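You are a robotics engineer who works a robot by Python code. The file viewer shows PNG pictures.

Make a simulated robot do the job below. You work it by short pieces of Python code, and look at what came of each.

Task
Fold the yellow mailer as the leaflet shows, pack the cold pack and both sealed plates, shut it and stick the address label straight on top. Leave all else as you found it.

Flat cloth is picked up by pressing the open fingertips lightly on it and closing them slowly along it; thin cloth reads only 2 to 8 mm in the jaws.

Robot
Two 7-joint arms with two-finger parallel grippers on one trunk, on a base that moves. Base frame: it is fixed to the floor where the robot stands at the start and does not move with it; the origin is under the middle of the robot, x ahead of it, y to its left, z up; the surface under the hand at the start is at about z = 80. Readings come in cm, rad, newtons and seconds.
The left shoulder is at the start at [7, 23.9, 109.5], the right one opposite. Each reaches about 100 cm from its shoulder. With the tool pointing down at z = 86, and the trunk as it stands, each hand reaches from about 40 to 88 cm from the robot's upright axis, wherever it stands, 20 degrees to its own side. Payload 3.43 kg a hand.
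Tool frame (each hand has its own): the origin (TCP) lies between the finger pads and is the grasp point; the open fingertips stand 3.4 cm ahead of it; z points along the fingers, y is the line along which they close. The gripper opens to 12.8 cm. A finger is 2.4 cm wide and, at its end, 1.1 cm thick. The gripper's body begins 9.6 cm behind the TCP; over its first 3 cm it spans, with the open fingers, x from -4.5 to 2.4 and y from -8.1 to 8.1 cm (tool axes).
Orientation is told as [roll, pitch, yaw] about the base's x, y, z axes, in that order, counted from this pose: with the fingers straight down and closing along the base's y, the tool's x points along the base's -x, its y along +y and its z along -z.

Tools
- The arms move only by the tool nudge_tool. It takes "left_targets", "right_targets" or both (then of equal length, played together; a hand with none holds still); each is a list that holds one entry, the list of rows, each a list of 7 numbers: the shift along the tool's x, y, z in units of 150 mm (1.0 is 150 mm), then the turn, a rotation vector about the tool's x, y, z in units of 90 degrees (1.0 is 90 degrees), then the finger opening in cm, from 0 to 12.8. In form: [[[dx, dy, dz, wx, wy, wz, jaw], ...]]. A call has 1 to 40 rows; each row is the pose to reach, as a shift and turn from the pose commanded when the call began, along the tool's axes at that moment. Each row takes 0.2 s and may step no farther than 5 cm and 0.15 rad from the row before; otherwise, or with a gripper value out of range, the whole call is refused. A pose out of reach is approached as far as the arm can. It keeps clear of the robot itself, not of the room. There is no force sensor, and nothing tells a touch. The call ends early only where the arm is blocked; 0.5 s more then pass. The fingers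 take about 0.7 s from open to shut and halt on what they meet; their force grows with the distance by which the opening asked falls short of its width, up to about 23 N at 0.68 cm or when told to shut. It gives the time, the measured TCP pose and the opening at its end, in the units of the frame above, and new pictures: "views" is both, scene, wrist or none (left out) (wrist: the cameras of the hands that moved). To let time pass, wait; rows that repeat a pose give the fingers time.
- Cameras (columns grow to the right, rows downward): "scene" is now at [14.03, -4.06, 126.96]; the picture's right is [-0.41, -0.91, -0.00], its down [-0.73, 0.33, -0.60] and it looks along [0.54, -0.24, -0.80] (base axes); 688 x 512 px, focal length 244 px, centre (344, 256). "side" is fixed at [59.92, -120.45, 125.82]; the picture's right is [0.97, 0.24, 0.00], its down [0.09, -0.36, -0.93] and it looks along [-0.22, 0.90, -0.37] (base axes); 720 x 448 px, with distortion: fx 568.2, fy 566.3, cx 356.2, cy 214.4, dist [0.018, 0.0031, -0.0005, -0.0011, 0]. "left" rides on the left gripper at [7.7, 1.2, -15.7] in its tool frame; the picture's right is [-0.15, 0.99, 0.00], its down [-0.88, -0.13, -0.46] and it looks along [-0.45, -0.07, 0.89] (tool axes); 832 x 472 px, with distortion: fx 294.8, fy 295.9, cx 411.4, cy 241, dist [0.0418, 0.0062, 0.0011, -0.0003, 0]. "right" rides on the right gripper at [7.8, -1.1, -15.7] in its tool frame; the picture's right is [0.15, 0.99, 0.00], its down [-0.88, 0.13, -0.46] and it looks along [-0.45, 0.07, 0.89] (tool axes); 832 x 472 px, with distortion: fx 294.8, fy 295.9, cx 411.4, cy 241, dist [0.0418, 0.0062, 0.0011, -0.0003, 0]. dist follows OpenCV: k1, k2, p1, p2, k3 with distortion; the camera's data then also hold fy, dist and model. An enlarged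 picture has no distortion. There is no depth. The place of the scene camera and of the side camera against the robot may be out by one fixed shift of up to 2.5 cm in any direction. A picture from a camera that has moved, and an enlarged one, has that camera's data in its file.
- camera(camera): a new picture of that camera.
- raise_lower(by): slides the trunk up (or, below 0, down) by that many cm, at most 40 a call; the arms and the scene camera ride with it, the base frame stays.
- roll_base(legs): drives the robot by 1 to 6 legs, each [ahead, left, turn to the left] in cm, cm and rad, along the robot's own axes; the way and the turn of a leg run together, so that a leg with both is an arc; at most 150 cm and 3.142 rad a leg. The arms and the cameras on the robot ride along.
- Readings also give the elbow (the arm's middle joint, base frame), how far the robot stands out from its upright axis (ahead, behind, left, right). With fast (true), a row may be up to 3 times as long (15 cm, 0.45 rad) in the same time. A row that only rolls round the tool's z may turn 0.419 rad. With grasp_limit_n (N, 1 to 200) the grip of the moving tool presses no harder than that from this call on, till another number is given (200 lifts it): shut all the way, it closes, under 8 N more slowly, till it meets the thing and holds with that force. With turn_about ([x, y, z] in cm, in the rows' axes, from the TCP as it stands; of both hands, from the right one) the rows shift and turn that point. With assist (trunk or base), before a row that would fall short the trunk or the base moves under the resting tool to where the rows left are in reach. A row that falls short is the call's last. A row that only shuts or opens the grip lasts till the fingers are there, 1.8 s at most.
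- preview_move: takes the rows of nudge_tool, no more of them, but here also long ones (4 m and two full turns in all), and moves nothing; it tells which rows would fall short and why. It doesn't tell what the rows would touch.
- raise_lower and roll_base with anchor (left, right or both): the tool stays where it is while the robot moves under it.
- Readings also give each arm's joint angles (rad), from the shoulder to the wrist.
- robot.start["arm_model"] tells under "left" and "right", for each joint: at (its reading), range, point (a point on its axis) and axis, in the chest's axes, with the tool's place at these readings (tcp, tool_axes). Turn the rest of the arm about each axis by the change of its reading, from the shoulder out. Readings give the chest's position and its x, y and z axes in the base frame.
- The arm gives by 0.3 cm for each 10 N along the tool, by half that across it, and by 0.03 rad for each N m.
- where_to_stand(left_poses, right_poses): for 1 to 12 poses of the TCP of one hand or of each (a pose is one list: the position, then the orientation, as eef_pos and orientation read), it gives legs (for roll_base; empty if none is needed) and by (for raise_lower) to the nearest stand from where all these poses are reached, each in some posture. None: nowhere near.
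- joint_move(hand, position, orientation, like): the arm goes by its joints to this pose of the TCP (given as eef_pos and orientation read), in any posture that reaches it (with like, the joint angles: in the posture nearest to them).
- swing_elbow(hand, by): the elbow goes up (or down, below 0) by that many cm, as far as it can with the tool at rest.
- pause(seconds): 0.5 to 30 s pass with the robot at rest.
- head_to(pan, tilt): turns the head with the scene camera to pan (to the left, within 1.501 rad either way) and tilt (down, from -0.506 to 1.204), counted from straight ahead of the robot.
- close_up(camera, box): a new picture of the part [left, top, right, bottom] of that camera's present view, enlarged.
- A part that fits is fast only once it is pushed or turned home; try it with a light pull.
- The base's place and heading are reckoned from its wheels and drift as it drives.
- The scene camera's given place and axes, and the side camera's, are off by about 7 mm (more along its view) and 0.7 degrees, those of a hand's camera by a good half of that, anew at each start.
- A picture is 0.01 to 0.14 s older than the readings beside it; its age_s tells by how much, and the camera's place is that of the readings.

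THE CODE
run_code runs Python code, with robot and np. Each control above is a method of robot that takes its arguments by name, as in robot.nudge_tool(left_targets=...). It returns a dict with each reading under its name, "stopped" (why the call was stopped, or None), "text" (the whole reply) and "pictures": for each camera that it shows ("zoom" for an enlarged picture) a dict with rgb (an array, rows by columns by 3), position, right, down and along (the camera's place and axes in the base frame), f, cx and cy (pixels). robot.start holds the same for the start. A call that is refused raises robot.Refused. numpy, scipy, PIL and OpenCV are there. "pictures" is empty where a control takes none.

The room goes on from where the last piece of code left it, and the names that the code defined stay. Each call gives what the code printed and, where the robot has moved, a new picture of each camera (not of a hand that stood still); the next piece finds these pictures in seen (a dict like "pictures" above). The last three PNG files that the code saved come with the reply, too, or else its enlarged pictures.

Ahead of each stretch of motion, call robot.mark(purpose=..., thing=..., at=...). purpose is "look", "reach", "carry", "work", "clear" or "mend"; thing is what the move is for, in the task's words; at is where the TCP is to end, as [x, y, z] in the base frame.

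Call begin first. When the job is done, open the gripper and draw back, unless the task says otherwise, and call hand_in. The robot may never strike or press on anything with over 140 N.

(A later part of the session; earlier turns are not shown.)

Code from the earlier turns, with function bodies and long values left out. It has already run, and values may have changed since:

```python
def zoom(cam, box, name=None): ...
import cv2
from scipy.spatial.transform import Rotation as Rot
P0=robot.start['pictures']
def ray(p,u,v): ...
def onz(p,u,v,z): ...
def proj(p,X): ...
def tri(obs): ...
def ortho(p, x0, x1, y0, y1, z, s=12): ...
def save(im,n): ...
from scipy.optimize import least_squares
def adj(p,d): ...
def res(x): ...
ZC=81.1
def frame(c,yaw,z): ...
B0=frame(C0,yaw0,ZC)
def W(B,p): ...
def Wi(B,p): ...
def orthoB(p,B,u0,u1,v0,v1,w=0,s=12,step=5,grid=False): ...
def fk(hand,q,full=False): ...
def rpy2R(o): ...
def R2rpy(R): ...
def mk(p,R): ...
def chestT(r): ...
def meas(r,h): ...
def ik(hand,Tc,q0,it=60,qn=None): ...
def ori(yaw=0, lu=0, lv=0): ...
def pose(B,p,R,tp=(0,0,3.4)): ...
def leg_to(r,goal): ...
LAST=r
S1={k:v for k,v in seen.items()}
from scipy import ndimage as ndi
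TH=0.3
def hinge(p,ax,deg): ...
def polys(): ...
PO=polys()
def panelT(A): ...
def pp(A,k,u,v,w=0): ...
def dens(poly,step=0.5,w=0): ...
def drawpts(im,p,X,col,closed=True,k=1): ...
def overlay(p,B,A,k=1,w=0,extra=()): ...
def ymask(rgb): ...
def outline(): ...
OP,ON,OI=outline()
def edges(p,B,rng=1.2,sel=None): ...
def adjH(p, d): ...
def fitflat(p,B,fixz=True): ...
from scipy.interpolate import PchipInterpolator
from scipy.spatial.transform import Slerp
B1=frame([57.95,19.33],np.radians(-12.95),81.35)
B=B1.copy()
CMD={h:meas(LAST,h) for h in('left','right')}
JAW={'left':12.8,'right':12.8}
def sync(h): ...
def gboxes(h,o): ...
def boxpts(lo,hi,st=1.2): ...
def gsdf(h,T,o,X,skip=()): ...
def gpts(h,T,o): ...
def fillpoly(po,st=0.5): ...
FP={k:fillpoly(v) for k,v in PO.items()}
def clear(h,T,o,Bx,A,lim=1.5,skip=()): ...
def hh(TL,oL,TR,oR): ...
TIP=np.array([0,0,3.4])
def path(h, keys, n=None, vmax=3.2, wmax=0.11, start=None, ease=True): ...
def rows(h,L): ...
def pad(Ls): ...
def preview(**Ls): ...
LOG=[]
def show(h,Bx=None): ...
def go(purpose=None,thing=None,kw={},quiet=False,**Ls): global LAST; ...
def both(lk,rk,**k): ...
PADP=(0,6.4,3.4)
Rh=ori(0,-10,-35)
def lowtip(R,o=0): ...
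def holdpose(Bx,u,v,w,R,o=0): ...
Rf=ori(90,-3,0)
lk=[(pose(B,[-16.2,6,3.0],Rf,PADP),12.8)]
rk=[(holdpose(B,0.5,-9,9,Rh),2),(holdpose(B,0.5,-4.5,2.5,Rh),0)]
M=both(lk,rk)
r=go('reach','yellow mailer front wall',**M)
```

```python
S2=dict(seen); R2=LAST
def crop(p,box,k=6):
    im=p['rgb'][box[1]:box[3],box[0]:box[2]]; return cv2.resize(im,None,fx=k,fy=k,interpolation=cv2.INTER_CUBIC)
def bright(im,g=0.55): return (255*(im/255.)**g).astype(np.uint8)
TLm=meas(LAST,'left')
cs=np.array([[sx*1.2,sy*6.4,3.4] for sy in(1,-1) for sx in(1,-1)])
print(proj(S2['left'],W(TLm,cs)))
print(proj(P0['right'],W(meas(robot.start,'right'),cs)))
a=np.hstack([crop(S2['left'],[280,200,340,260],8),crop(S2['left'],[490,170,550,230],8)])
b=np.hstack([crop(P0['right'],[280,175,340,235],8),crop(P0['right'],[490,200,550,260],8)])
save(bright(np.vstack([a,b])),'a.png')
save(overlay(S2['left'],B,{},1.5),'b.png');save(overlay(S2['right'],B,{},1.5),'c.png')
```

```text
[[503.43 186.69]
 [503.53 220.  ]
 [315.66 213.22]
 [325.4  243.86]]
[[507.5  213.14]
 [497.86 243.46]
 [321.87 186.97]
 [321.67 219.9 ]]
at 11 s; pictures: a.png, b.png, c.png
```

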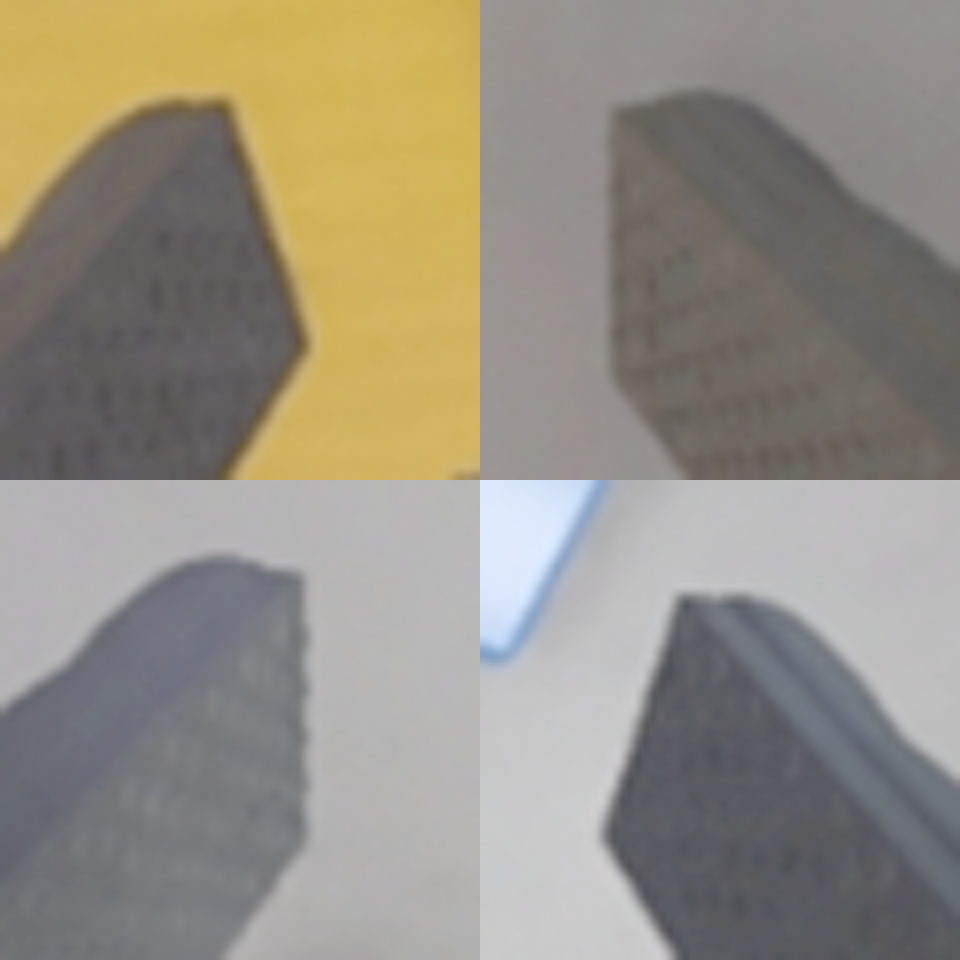

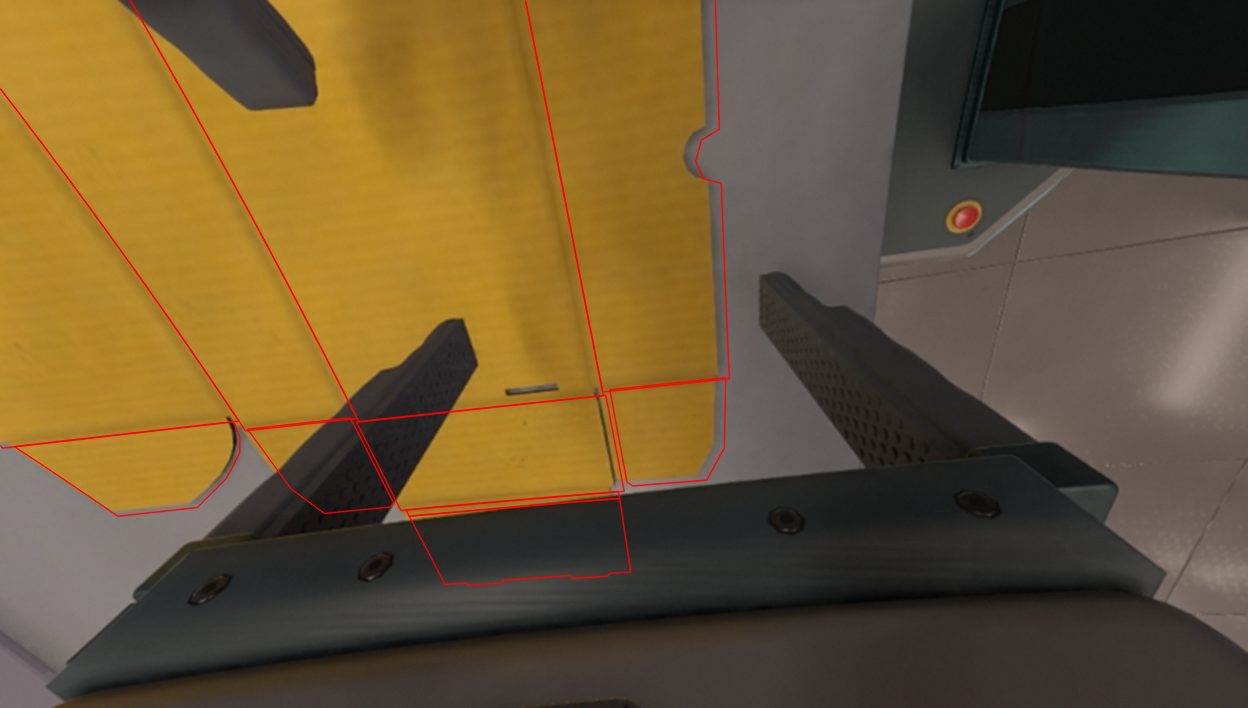

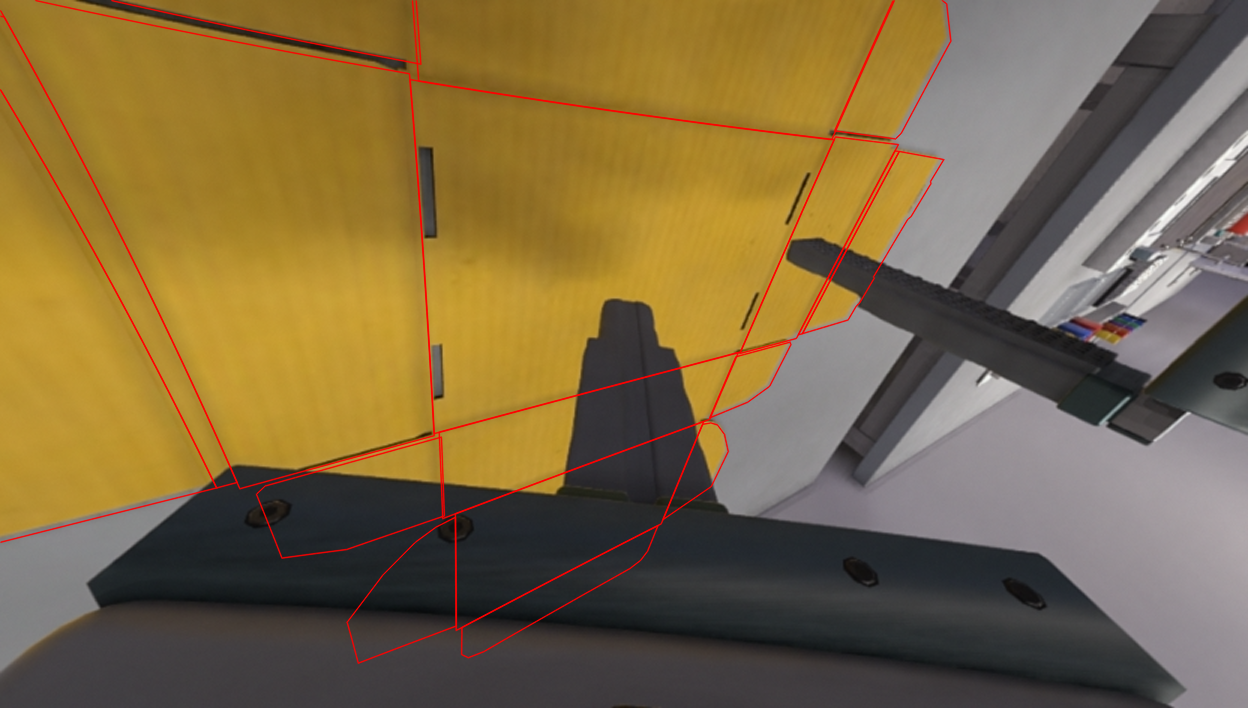

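```python
z1=zoom('right',[370,180,470,260]); z2=zoom('left',[120,0,240,90]); z3=zoom('scene',[340,190,450,280])
TRm=meas(LAST,'right')
def gwire(h,T,o):
    out=[]
    for n,lo,hi in gboxes(h,o):
        if n in('tip',):
            for z in(lo[2],hi[2]): out.append(W(T,[[lo[0],lo[1],z],[hi[0],lo[1],z],[hi[0],hi[1],z],[lo[0],hi[1],z]]))
    return out
for z,n in((z1,'a.png'),(z2,'b.png'),(z3,'c.png')):
    im=bright(np.ascontiguousarray(z['rgb']))
    for X in gwire('right',TRm,0): drawpts(im,z,X,(0,255,0))
    save(im,n)
```

```text
at 11 s; pictures: a.png, b.png, c.png
```

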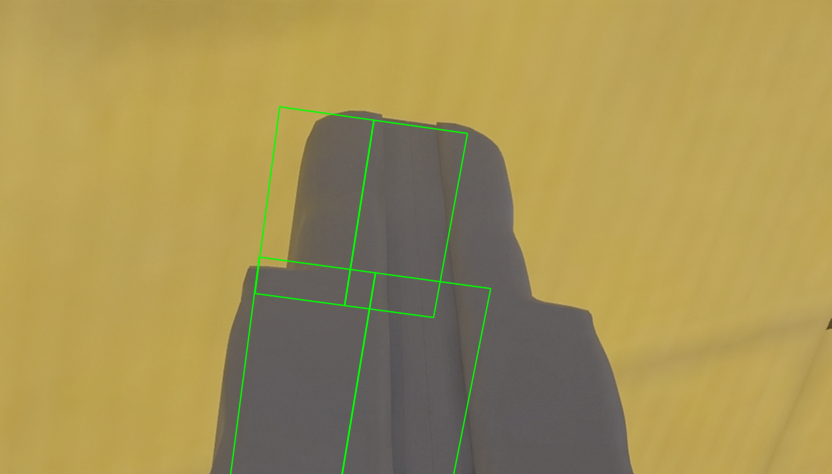

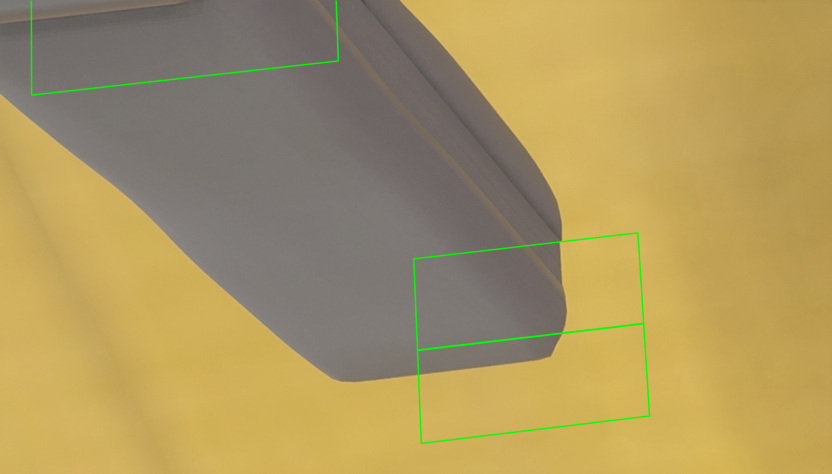

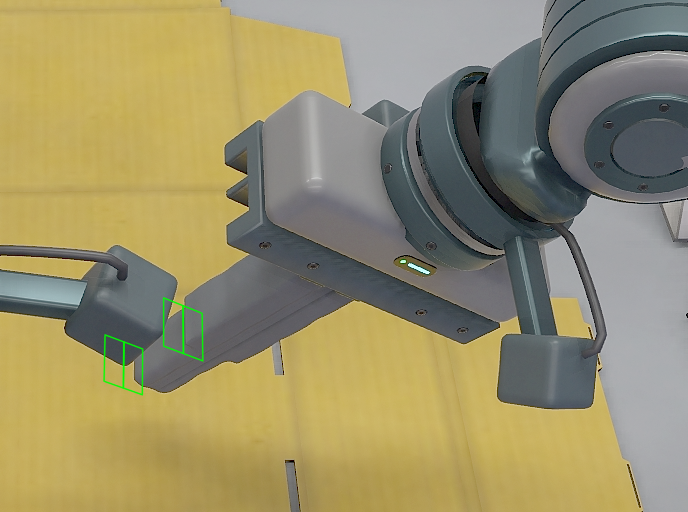

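```python
V=[('left',P0['left'],0),('right',P0['right'],0),('left',S1['left'],1),('right',S1['right'],1),('left',S2['left'],1),('right',S2['right'],1)]
EV=[edges(p,B1 if g else frame([57.76,18.9],np.radians(-13),81.35),1.0) for h,p,g in V]
print([len(e) for e in EV])
SL={'RFf':(-5.75,-11.32),'RFb':(-2.55,-11.32),'RBf':(2.55,-11.32),'RBb':(5.75,-11.32),'LFf':(-5.75,11.32),'LFb':(-2.55,11.32),'LBf':(2.55,11.32),'LBb':(5.75,11.32)}
man=[(5,'RFf',284,98.5),(5,'RFb',287,157.5),(5,'RBf',291,230),(5,'RBb',292,265.5),(5,'LFf',538.5,115.5),(5,'LFb',524.5,149),(5,'LBf',504.5,195),(5,'LBb',494.5,219),(4,'LFf',371.5,258),(4,'LFb',337.5,261.5)]
fo={'left':(S2['left'],TLm,[(505.8,183.0),(505.8,216.9),(308.5,212.0),(318.3,243.1)]),'right':(P0['right'],meas(robot.start,'right'),[(514.4,213.8),(504.6,243.9),(317.5,186.3),(317.9,219.3)])}
def unpack(x):
    return {'left':x[0:6],'right':x[6:12]},[frame(x[12:14],x[14],x[18]),frame(x[15:17],x[17],x[18])],x[19],x[20],x[21],x[22],x[23:23+11],x[34:].reshape(-1,6)
def f(x,usef=True):
    D,Bs,sc_,gap,tz,pw,sb,pv=unpack(x); o=[]
    for vi,((h,p,g),E) in enumerate(zip(V,EV)):
        q=adjH(p,D[h]+pv[vi])
        if E:
            idx=np.array([i for i,uv in E]); X=W(Bs[g],(OP[idx]+ON[idx]*sb[OI[idx]][:,None])*sc_); uv=np.array([uv for i,uv in E])
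            t=np.cross(ON[idx],[0,0,1.]); a=proj(q,X); b=proj(q,X+0.3*t@Bs[g][:3,:3].T); tt=(b-a)/np.linalg.norm(b-a,axis=1)[:,None]
            o+=list(((uv-a)[:,0]*tt[:,1]-(uv-a)[:,1]*tt[:,0])/1.0)
        for vj,n,u,v in man:
            if vj==vi: o+=list((proj(q,W(Bs[g],np.r_[SL[n],0]*sc_))[0]-[u,v])/0.7)
    if usef:
      for h,(p,T,uv) in fo.items():
        c=np.array([[sx*pw,sy*gap,tz] for sy in(1,-1) for sx in(1,-1)]); o+=list((proj(adjH(p,D[h]),W(T,c))-uv).ravel()/0.5)
    for h in D: o+=list(D[h][:3]/[0.3,0.3,0.5])+list(D[h][3:]/0.006)
    o+=list((pv/[0.05,0.05,0.05,0.001,0.001,0.001]).ravel())
    o+=[(gap-6.4)/0.5,(tz-3.4)/0.3,(pw-1.2)/0.1]+list(sb/0.1)
    return np.array(o)
x0=np.r_[np.zeros(12),57.76,18.9,np.radians(-13),57.95,19.33,np.radians(-13),81.35,1,6.4,3.4,1.2,np.zeros(11),np.zeros(36)]
for usef in(False,True):
    s=least_squares(f,x0,args=(usef,),loss='soft_l1',f_scale=1.5); sd_=np.sqrt(np.diag(np.linalg.inv(s.jac.T@s.jac)))
    D,Bs,sc_,gap,tz,pw,sb,pv=unpack(s.x)
    print('cost',s.cost); 
    for h in D: print(h,D[h][:3],np.degrees(D[h][3:]))
    print('B',s.x[15:17],np.degrees(s.x[17]),'z',s.x[18],'+-',sd_[15:19],'scale',sc_,'gap',gap,sd_[20],'tz',tz,sd_[21],'pw',pw,sb)
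```

```text
[52, 19, 86, 68, 26, 33]
cost 11.454545878722822
left [0.21 0.11 0.32] [-0.21 -0.05  0.07]
right [-0.18  0.22  0.55] [-0.04  0.04  0.13]
B [58.52 19.33] -13.075210503988822 z 80.73100872837743 +- [0.1  0.09 0.   0.29] scale 1.0097154552577001 gap 6.4 0.5 tz 3.4 0.3 pw 1.2 [ 0.    0.01 -0.01  0.03  0.06  0.02 -0.01 -0.   -0.06 -0.04 -0.02]
cost 16.0970991728416
left [0.2  0.22 0.4 ] [-0.05 -0.07  0.18]
right [-0.1   0.06  0.55] [-0.1  -0.02  0.21]
B [58.5  19.39] -13.193129897289962 z 80.66251662278007 +- [0.08 0.06 0.   0.14] scale 1.0097773017381517 gap 6.504967767104582 0.06210067351418003 tz 3.062800444517138 0.18323667013708692 pw 1.1595302094589663 [-0.01 -0.02 -0.01  0.03  0.04  0.02  0.01  0.02 -0.04 -0.05 -0.03]
at 11 s; pictures: none, as the robot has not moved
```

```python
DH={h:D[h].copy() for h in D}
def cam(h,p=None): return adjH(seen[h] if p is None else p,DH[h])
SC=1.01
PO={k:[(a*SC,b*SC) for a,b in v] for k,v in polys().items()}; FP={k:fillpoly(v) for k,v in PO.items()}; OP=outline()[0]*SC
UB,VB,HW=7.8*SC,11.85*SC,7.4*SC
def panelT(A):
    g=lambda k:A.get(k,0.); h=-TH/2; T={'base':np.eye(4)}; c=SC
    T['fw']=hinge([-7.8*c,0,h],[0,1,0],g('fw')); T['bw']=hinge([7.8*c,0,h],[0,-1,0],g('bw'))
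    T['lid']=T['bw']@hinge([15.2*c,0,h],[0,-1,0],g('lid')); T['tuck']=T['lid']@hinge([30.5*c,0,h],[0,-1,0],g('tuck'))
    for s,n in((1,'L'),(-1,'R')):
        T['eF'+n]=T['fw']@hinge([0,s*11.5*c,h],[s,0,0],g('eF'+n)); T['eB'+n]=T['bw']@hinge([0,s*11.5*c,h],[s,0,0],g('eB'+n))
        T['d'+n]=T['lid']@hinge([0,s*10.8*c,h],[s,0,0],g('d'+n))
        T['s'+n]=hinge([0,s*11.85*c,h],[s,0,0],g('s'+n))
        T['r'+n]=T['s'+n]@hinge([0,s*19.4*c,h],[s,0,0],g('i'+n)/2); T['i'+n]=T['r'+n]@hinge([0,s*20*c,h],[s,0,0],g('i'+n)/2)
    return T
B=frame([58.5,19.37],np.radians(-13.15),80.68)
sync('left');sync('right')
PADP=(0,6.5,3.4); PADM=(0,-6.5,3.4)
M=both([(pose(B,[-16.2,6,0.5],Rf,PADP),12.8)],[(holdpose(B,0.5,-4.5,0.4,Rh),0),(holdpose(B,0.5,-4.5,-0.45,Rh),0)],vmax=0.8)
r=go('reach','yellow mailer base',right=M['right'],left=M['left'])
print(Wi(B,W(meas(LAST,'right'),TIP))[2]+lowtip(Rh))
```

```text
t 13.0 rows 6 chest z 119.65
right tip(box) [ 0.54 -4.46  0.66] meas-cmd [0.04 0.04 0.31] rot [ 0.14  0.36 -0.11] jaw 0.01 q [ 0.98  0.72 -1.28  2.08  1.17 -1.05  1.26]
left tip(box) [-9.82  5.99  0.81] meas-cmd [-0.11 -0.01 -0.03] rot [-0.    0.19  0.33] jaw 12.79 q [ 1.45  0.46 -1.79  2.27 -1.88  1.45  0.28]
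-0.14089046231711855
at 13 s; pictures: scene, right, left, side
```

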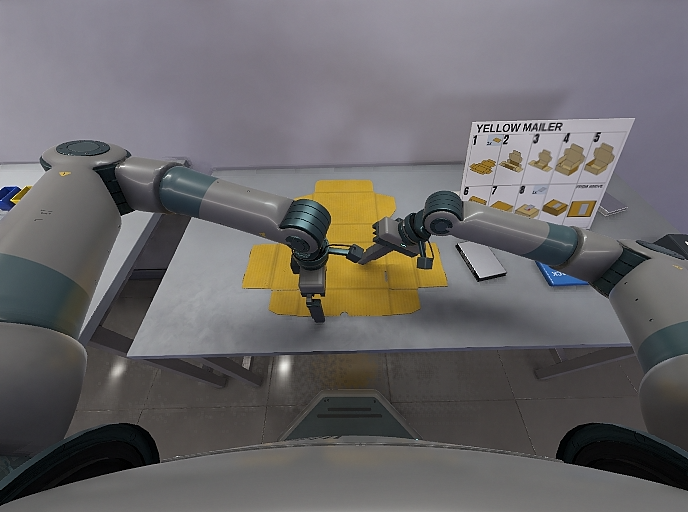

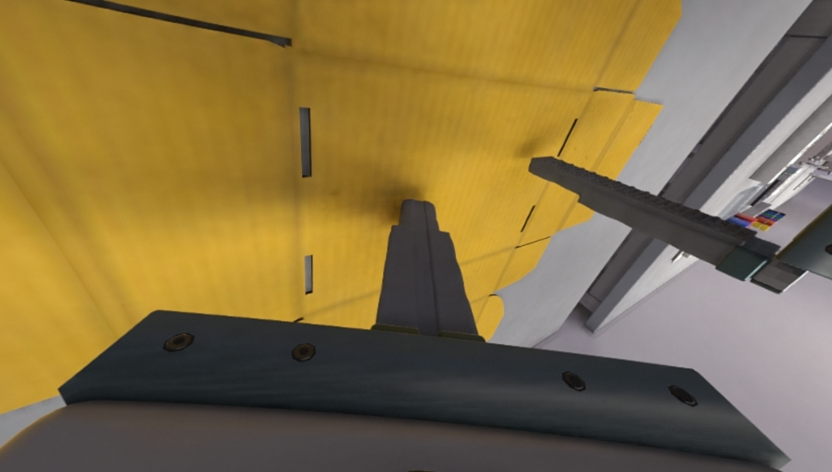

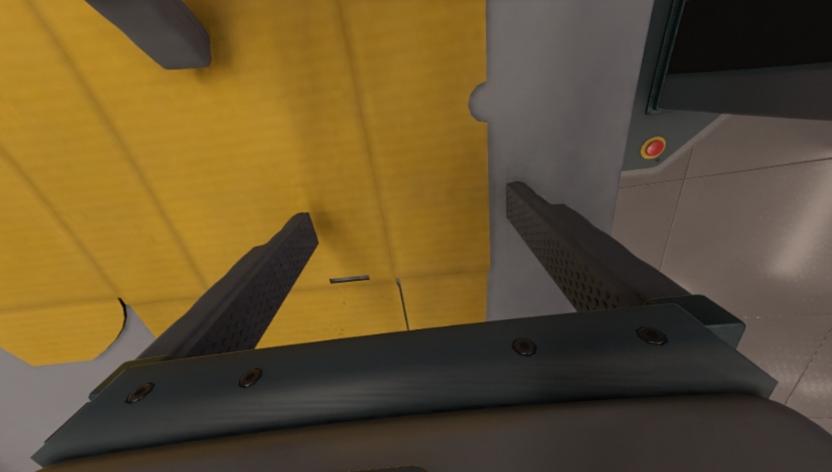

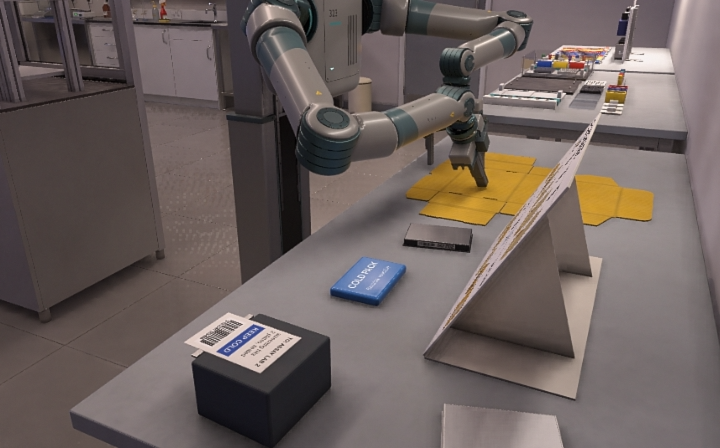

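```python
p=cam('left')
Y=ymask(p['rgb'])
for v in (140,170,200,230,255):
    row=Y[v,470:503]; m=(row[:5].mean()+row[-5:].mean())/2; j=np.argmax(row<m); u=470+j-1+(row[j-1]-m)/(row[j-1]-row[j])
    print(v,round(u,1),Wi(B,onz(p,u,v,B[2,3])))
T=meas(LAST,'left'); print('pad',Wi(B,W(T,[[1.2,6.5,3.4],[-1.2,6.5,3.4],[0,-6.5,3.4]])))
print(proj(p,W(T,[[1.2,6.5,3.4],[-1.2,6.5,3.4]])))
save(overlay(p,B,{},1.5),'a.png')
```

```text
140 486.8 [-15.29   2.28   0.  ]
170 487.6 [-15.29   4.15   0.  ]
200 488.1 [-15.27   6.22   0.  ]
230 489.0 [-15.28   8.51   0.  ]
255 489.6 [-15.27  10.6    0.  ]
pad [[-16.3    4.75   0.5 ]
 [-16.32   7.15   0.5 ]
 [ -3.32   6.02   1.13]]
[[505.24 178.98]
 [505.39 213.5 ]]
at 13 s; pictures: a.png
```

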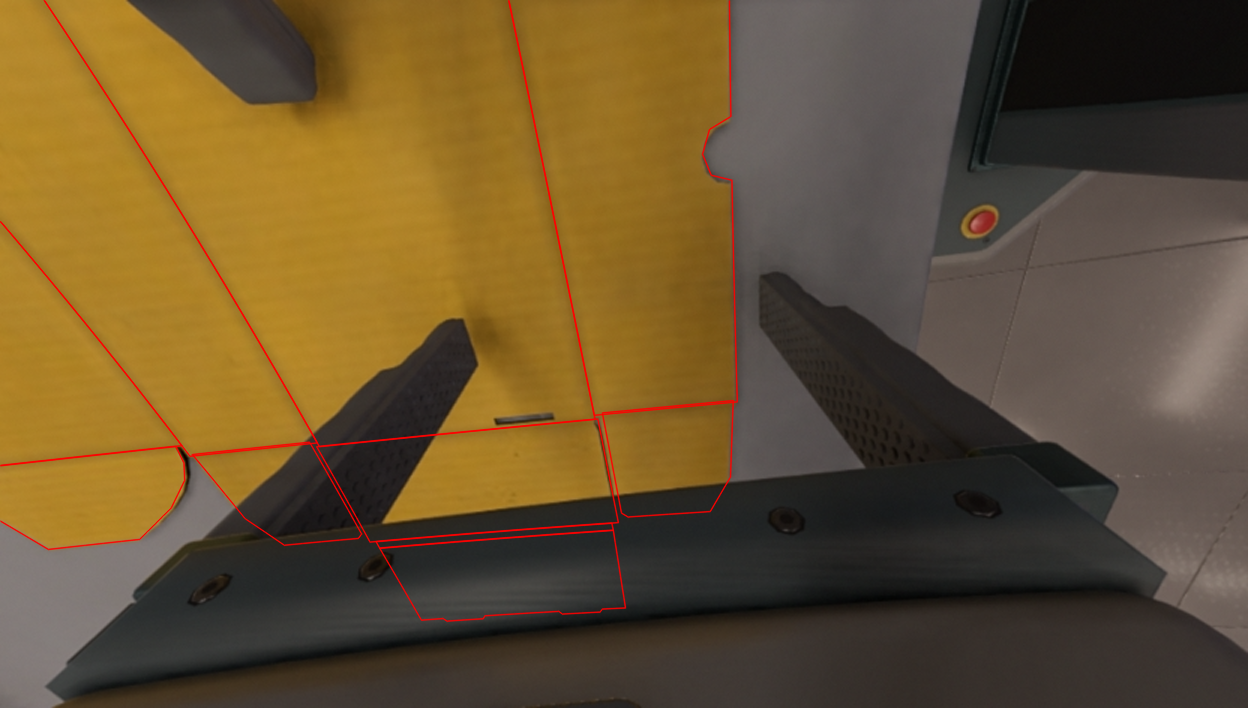

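```python
sync('left')
L=path('left',[(pose(B,[-15.75,6,-0.62],Rf,PADP),12.8)],vmax=0.6)
r=go('reach','yellow mailer front wall',left=L)
T=meas(LAST,'left'); print('pad',Wi(B,W(T,[[1.2,6.5,3.4],[-1.2,6.5,3.4],[0,-6.5,3.4]])))
show('right')
```

```text
t 14.1 rows 3 chest z 119.65
left tip(box) [-9.42  6.08 -0.24] meas-cmd [-0.16  0.08  0.04] rot [-0.   -0.38 -0.19] jaw 12.79 q [ 1.44  0.46 -1.8   2.24 -1.91  1.44  0.26]
pad [[-15.91   4.9   -0.63]
 [-15.9    7.3   -0.63]
 [ -2.93   6.06   0.14]]
right tip(box) [ 0.52 -4.44  0.67] meas-cmd [0.02 0.06 0.32] rot [ 0.14  0.36 -0.11] jaw 0.01 q [ 0.98  0.72 -1.28  2.08  1.17 -1.05  1.26]
at 14 s; pictures: scene, left, side
```

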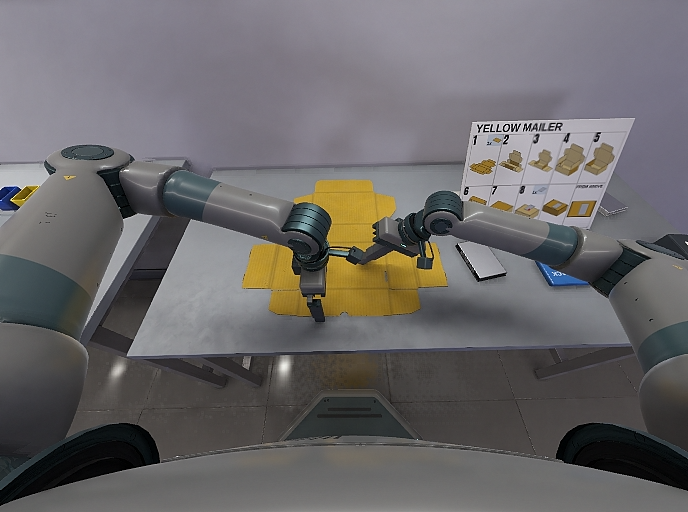

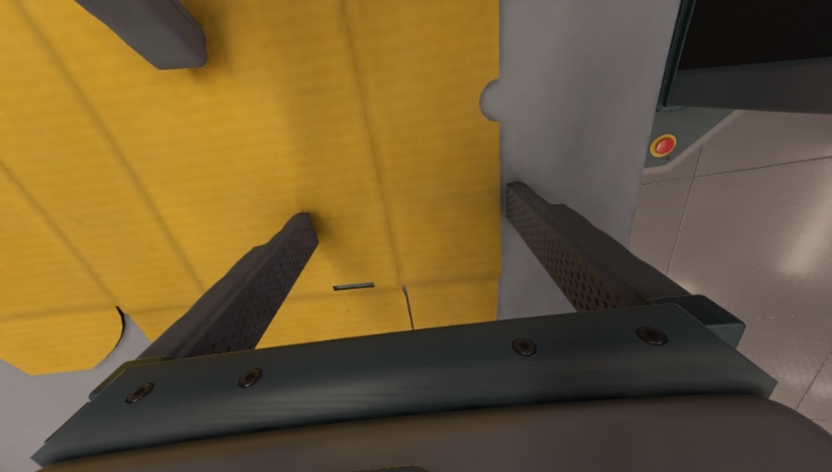

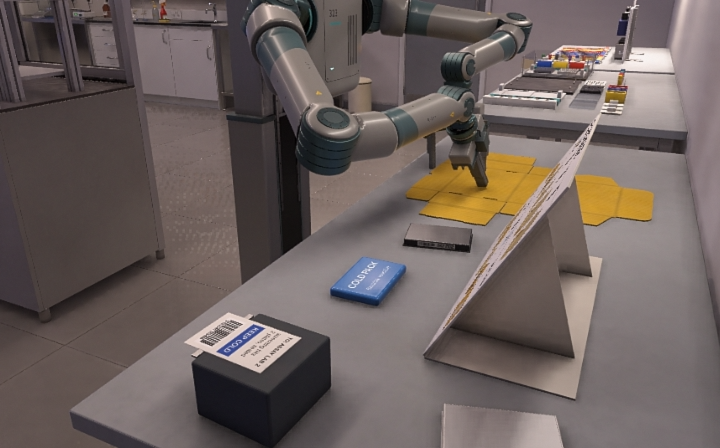

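```python
L=path('left',[(pose(B,[-15.55,6,-0.95],Rf,PADP),12.8)],vmax=0.6)
r=go('reach','yellow mailer front wall',left=L)
T=meas(LAST,'left'); print('pad',Wi(B,W(T,[[1.2,6.5,3.4],[-1.2,6.5,3.4],[0,-6.5,3.4]])))
show('right')
zoom('left',[440,150,560,250],'a.png');zoom('right',[490,120,620,220],'b.png');zoom('side',[400,150,500,215],'c.png');
```

```text
t 14.7 rows 1 chest z 119.57
left tip(box) [-9.17  6.09 -0.38] meas-cmd [-0.11  0.09  0.23] rot [ 0.06  0.54 -0.3 ] jaw 12.79 q [ 1.44  0.46 -1.8   2.23 -1.9   1.43  0.24]
pad [[-15.67   4.93  -0.66]
 [-15.66   7.33  -0.66]
 [ -2.68   6.06  -0.1 ]]
right tip(box) [ 0.49 -4.44  0.69] meas-cmd [-0.01  0.06  0.34] rot [ 0.14  0.36 -0.11] jaw 0.01 q [ 0.98  0.72 -1.28  2.07  1.17 -1.05  1.26]
at 15 s; pictures: scene, side, a.png, b.png, c.png
```

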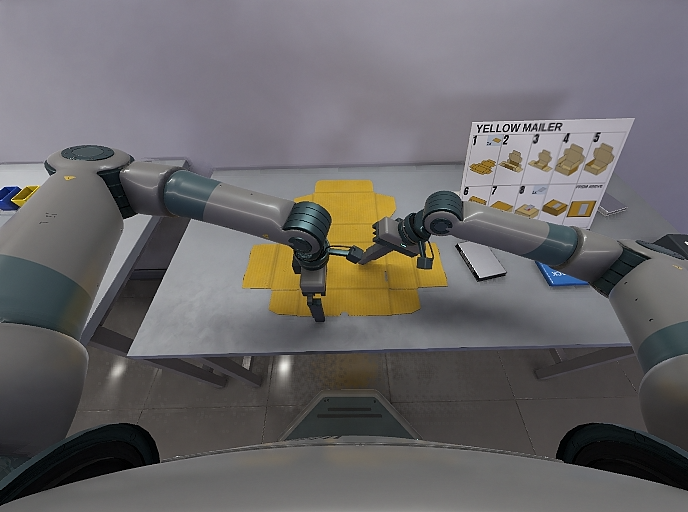

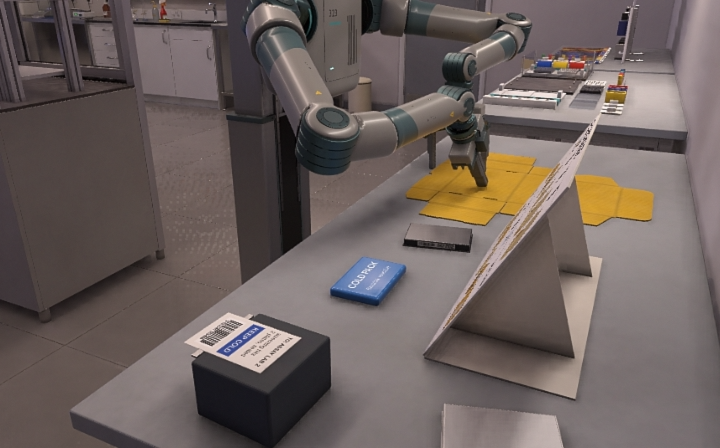

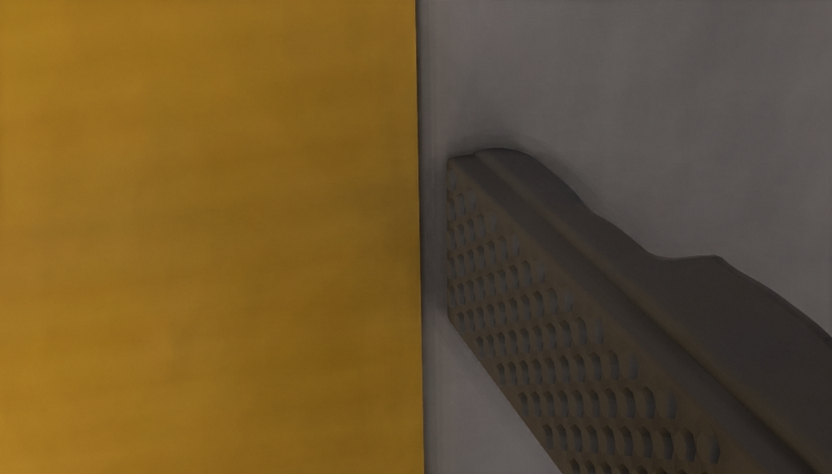

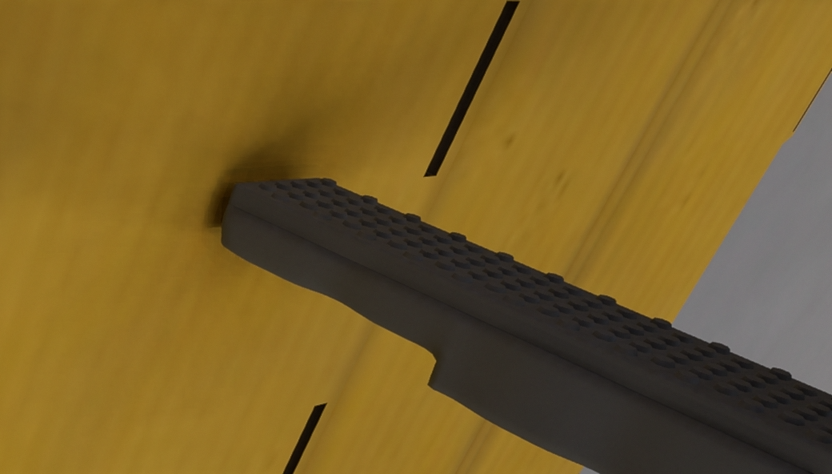

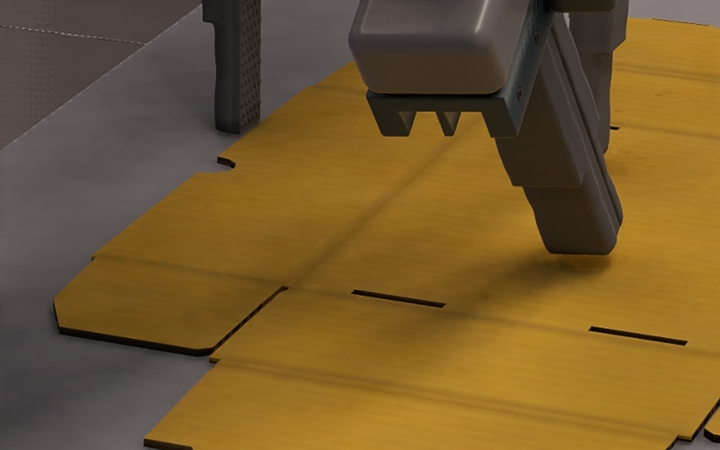

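```python
B[2,3]=80.34
L=path('left',[(pose(B,[-15.05,6,-0.42],Rf,PADP),12.8)],n=2)
T=CMD['right'].copy(); T[2,3]-=0.25
r=go('work','yellow mailer front wall',left=L,right=[(T,0)])
T=meas(LAST,'left'); print('pad',Wi(B,W(T,[[1.2,6.5,3.4],[-1.2,6.5,3.4],[0,-6.5,3.4]])))
zoom('left',[440,150,560,250],'a.png');zoom('side',[400,150,500,215],'c.png');
```

```text
t 15.4 rows 2 chest z 119.56
left tip(box) [-8.92  6.16 -0.09] meas-cmd [-0.37  0.16 -0.01] rot [-0.11  0.54 -0.25] jaw 12.79 q [ 1.44  0.46 -1.8   2.22 -1.89  1.43  0.23]
right tip(box) [ 0.61 -4.46  0.7 ] meas-cmd [0.11 0.04 0.26] rot [ 0.25  0.24 -0.09] jaw 0.01 q [ 0.97  0.72 -1.28  2.07  1.17 -1.05  1.25]
pad [[-15.42   4.99  -0.36]
 [-15.41   7.39  -0.37]
 [ -2.43   6.13   0.19]]
at 16 s; pictures: scene, left, side, a.png, c.png
```

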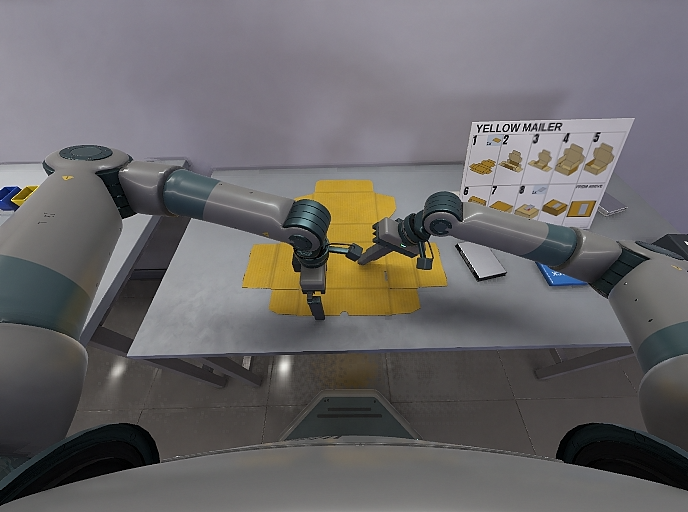

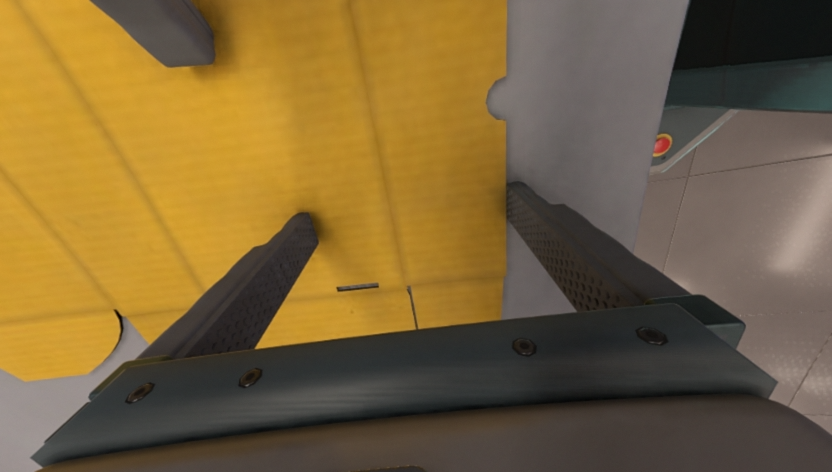

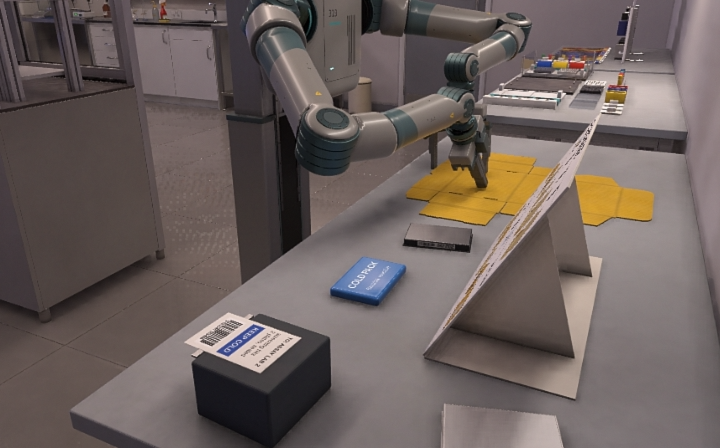

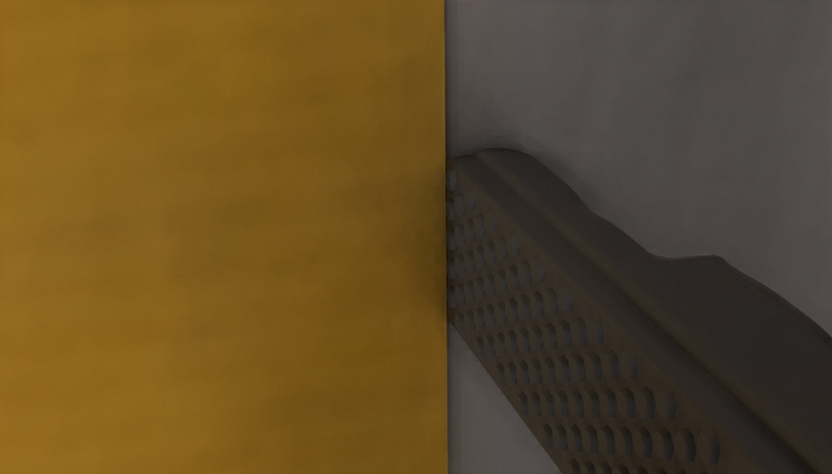

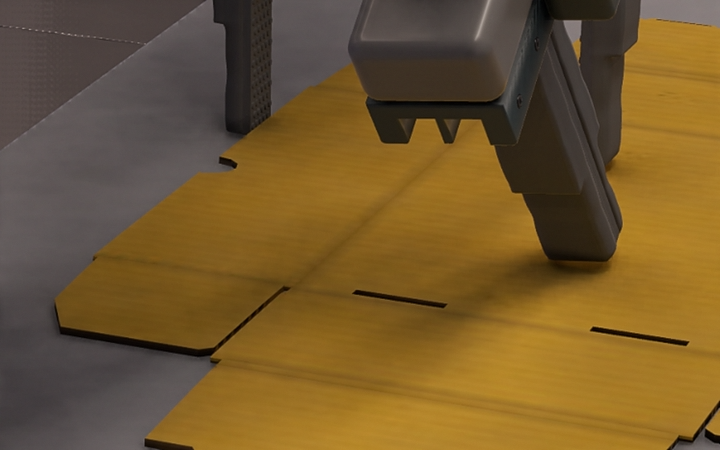

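```python
T=CMD['right'].copy(); T[2,3]-=0.45
r=go('work','yellow mailer base',right=[(T,0)])
show('left')
T=meas(LAST,'left'); print('pad',Wi(B,W(T,[[1.2,6.5,3.4],[-1.2,6.5,3.4],[0,-6.5,3.4]])))
zoom('side',[400,150,500,215],'c.png');
```

```text
t 16.1 rows 1 chest z 119.49
right tip(box) [ 0.54 -4.44  0.61] meas-cmd [0.04 0.06 0.63] rot [ 0.3   0.13 -0.08] jaw 0.01 q [ 0.97  0.72 -1.28  2.07  1.17 -1.04  1.25]
left tip(box) [-8.89  6.17 -0.08] meas-cmd [-0.33  0.17  0.  ] rot [ 0.06  0.36 -0.19] jaw 12.79 q [ 1.44  0.46 -1.8   2.22 -1.89  1.43  0.23]
pad [[-15.39   4.99  -0.38]
 [-15.38   7.39  -0.37]
 [ -2.4    6.14   0.22]]
at 16 s; pictures: scene, side, c.png
```

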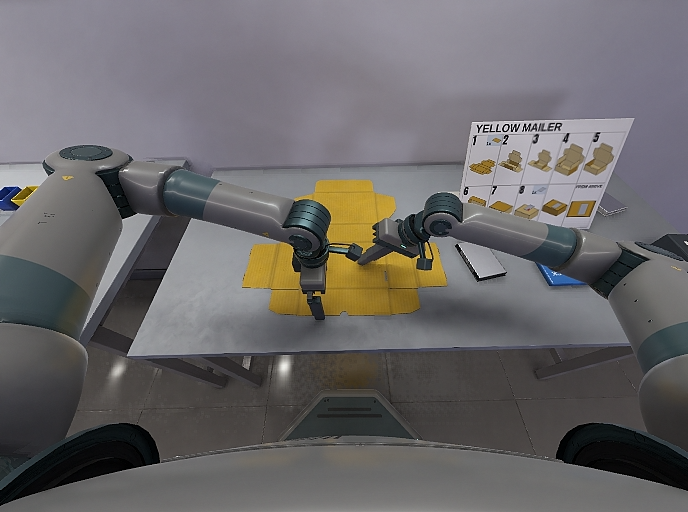

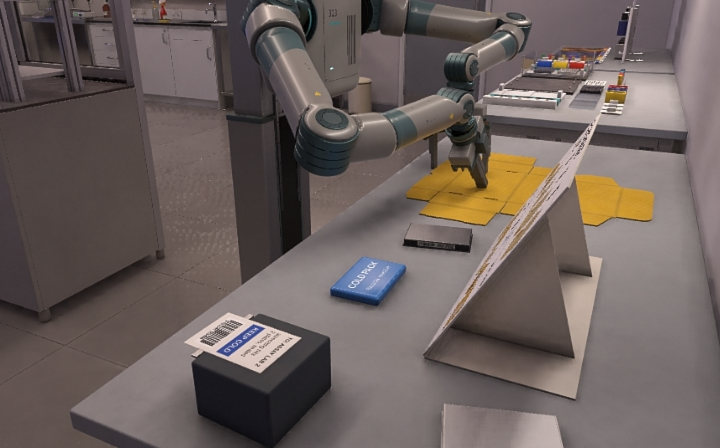

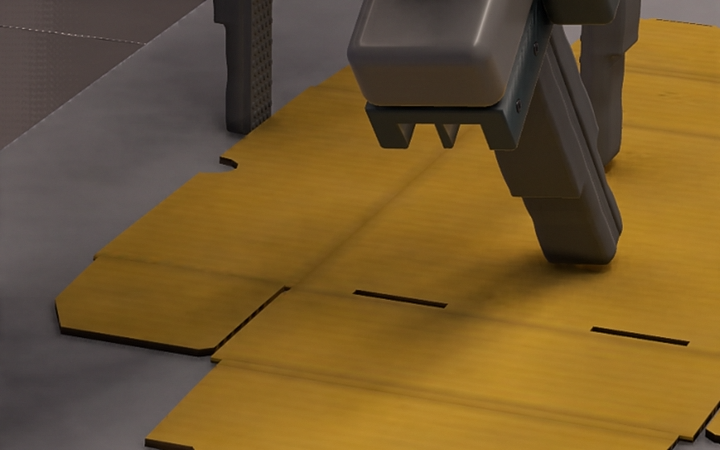

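```python
def arcF(a,rad,lean,v=6): 
    return pose(B,[-7.83+0.08-rad*np.cos(np.radians(a)),v,-0.15+rad*np.sin(np.radians(a))],ori(90,-lean,0),PADP)
L=[(arcF(a,np.interp(a,[0,55],[7.25,7.1]),np.interp(a,[0,55],[3,5])),12.8) for a in (0,4,10,17,25,33,41,48,55)]
r=go('work','yellow mailer front wall',left=L)
T=meas(LAST,'left'); print('pad',Wi(B,W(T,[[1.2,6.5,3.4],[-1.2,6.5,3.4],[0,-6.5,3.4]])))
show('right')
zoom('left',[420,130,580,270],'a.png');zoom('side',[400,130,510,215],'c.png');
```

```text
t 18.4 rows 9 chest z 119.41
left tip(box) [-5.46  6.13  6.22] meas-cmd [-0.11  0.13 -0.01] rot [ 0.17 -0.1  -0.19] jaw 12.79 q [ 1.56  0.47 -1.74  2.21 -1.77  1.46  0.18]
pad [[-11.94   4.95   5.64]
 [-11.93   7.35   5.65]
 [  1.01   6.11   6.8 ]]
right tip(box) [ 0.66 -4.58  0.45] meas-cmd [ 0.16 -0.08  0.46] rot [ 0.13  0.19 -0.17] jaw 0.01 q [ 0.98  0.72 -1.28  2.07  1.17 -1.04  1.25]
at 18 s; pictures: scene, left, side, a.png, c.png
```

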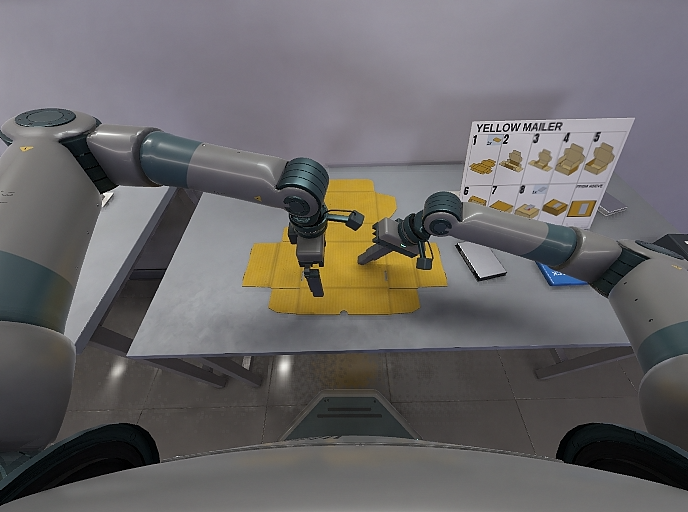

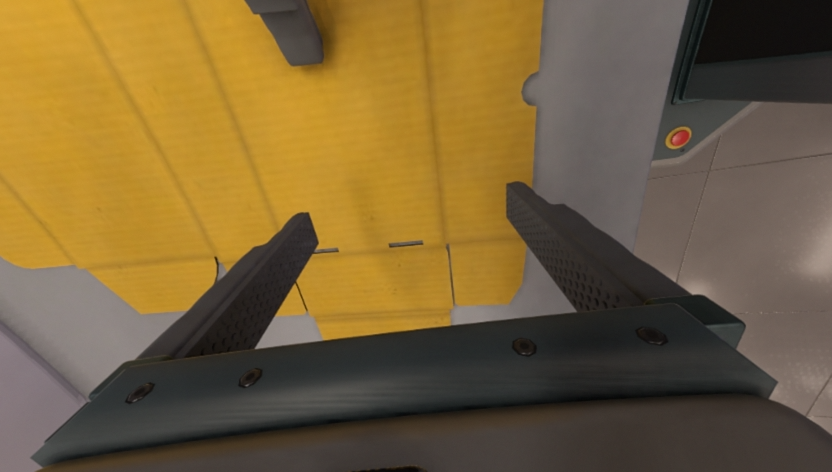

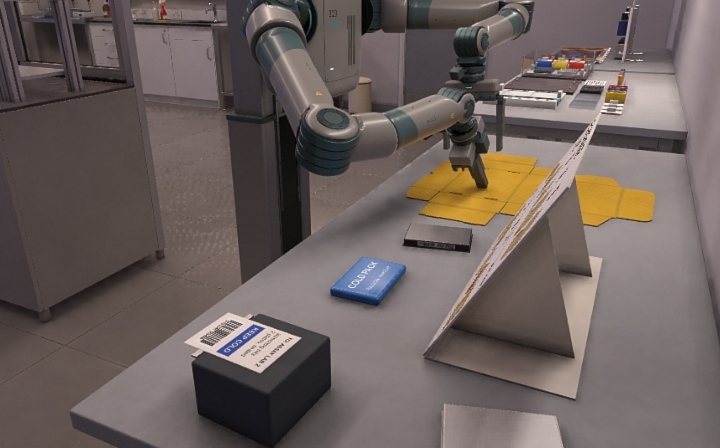

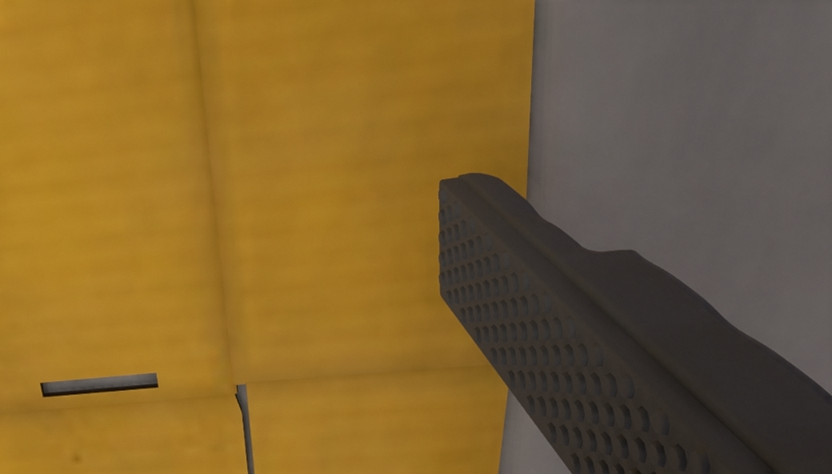

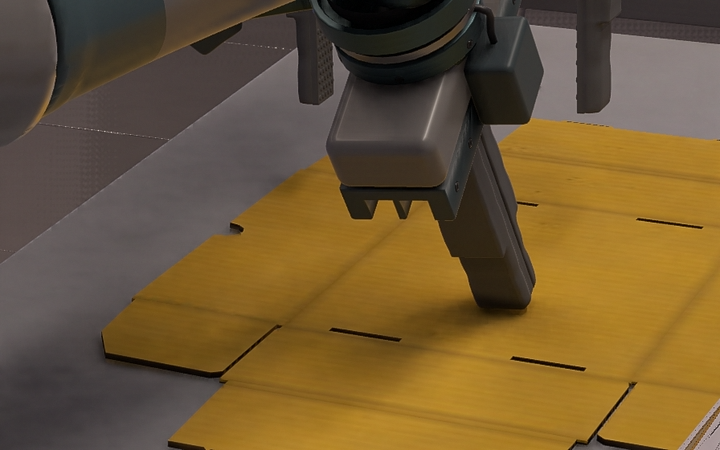

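```python
Bold=B.copy()
def fitflat2(ps,B,sel=None,rng=(1.6,0.8,0.6)):
    for rg in rng:
        E=[(p,edges(p,B,rg,sel)) for p in ps]
        def f(x):
            Bn=frame(x[:2],x[2],B[2,3])
            return np.array([(Wi(Bn,onz(p,*uv,B[2,3]))-OP[i])@ON[i] for p,e in E for i,uv in e])
        s=least_squares(f,[B[0,3],B[1,3],np.arctan2(B[1,0],B[0,0])],loss='soft_l1',f_scale=0.05); B=frame(s.x[:2],s.x[2],B[2,3])
    return B,len(s.fun),np.median(np.abs(s.fun))
def rel(Bn,Bo): D_=np.linalg.inv(Bo)@Bn; return D_[:2,3],np.degrees(np.arctan2(D_[1,0],D_[0,0]))
pl=cam('left'); pr=cam('right',robot.camera(camera='right')['pictures']['right'])
for ps in([pl],[pr],[pl,pr]):
    Bn,n,e=fitflat2(ps,B,lambda q:q[0]>-8); print(rel(Bn,Bold),n,e)
save(overlay(pl,Bn,{},1.5),'a.png');save(overlay(pr,Bn,{},1.5),'b.png')
zoom('side',[400,160,470,210],'c.png');
```

```text
(array([0.68, 0.23]), np.float64(-0.7970050038746676)) 24 0.051178998583694554
(array([0.27, 0.77]), np.float64(-1.0945863629779973)) 31 0.03988622289961441
(array([-0.03,  0.82]), np.float64(-1.8854420661913787)) 44 0.05222729764913048
at 18 s; pictures: a.png, b.png, c.png
```

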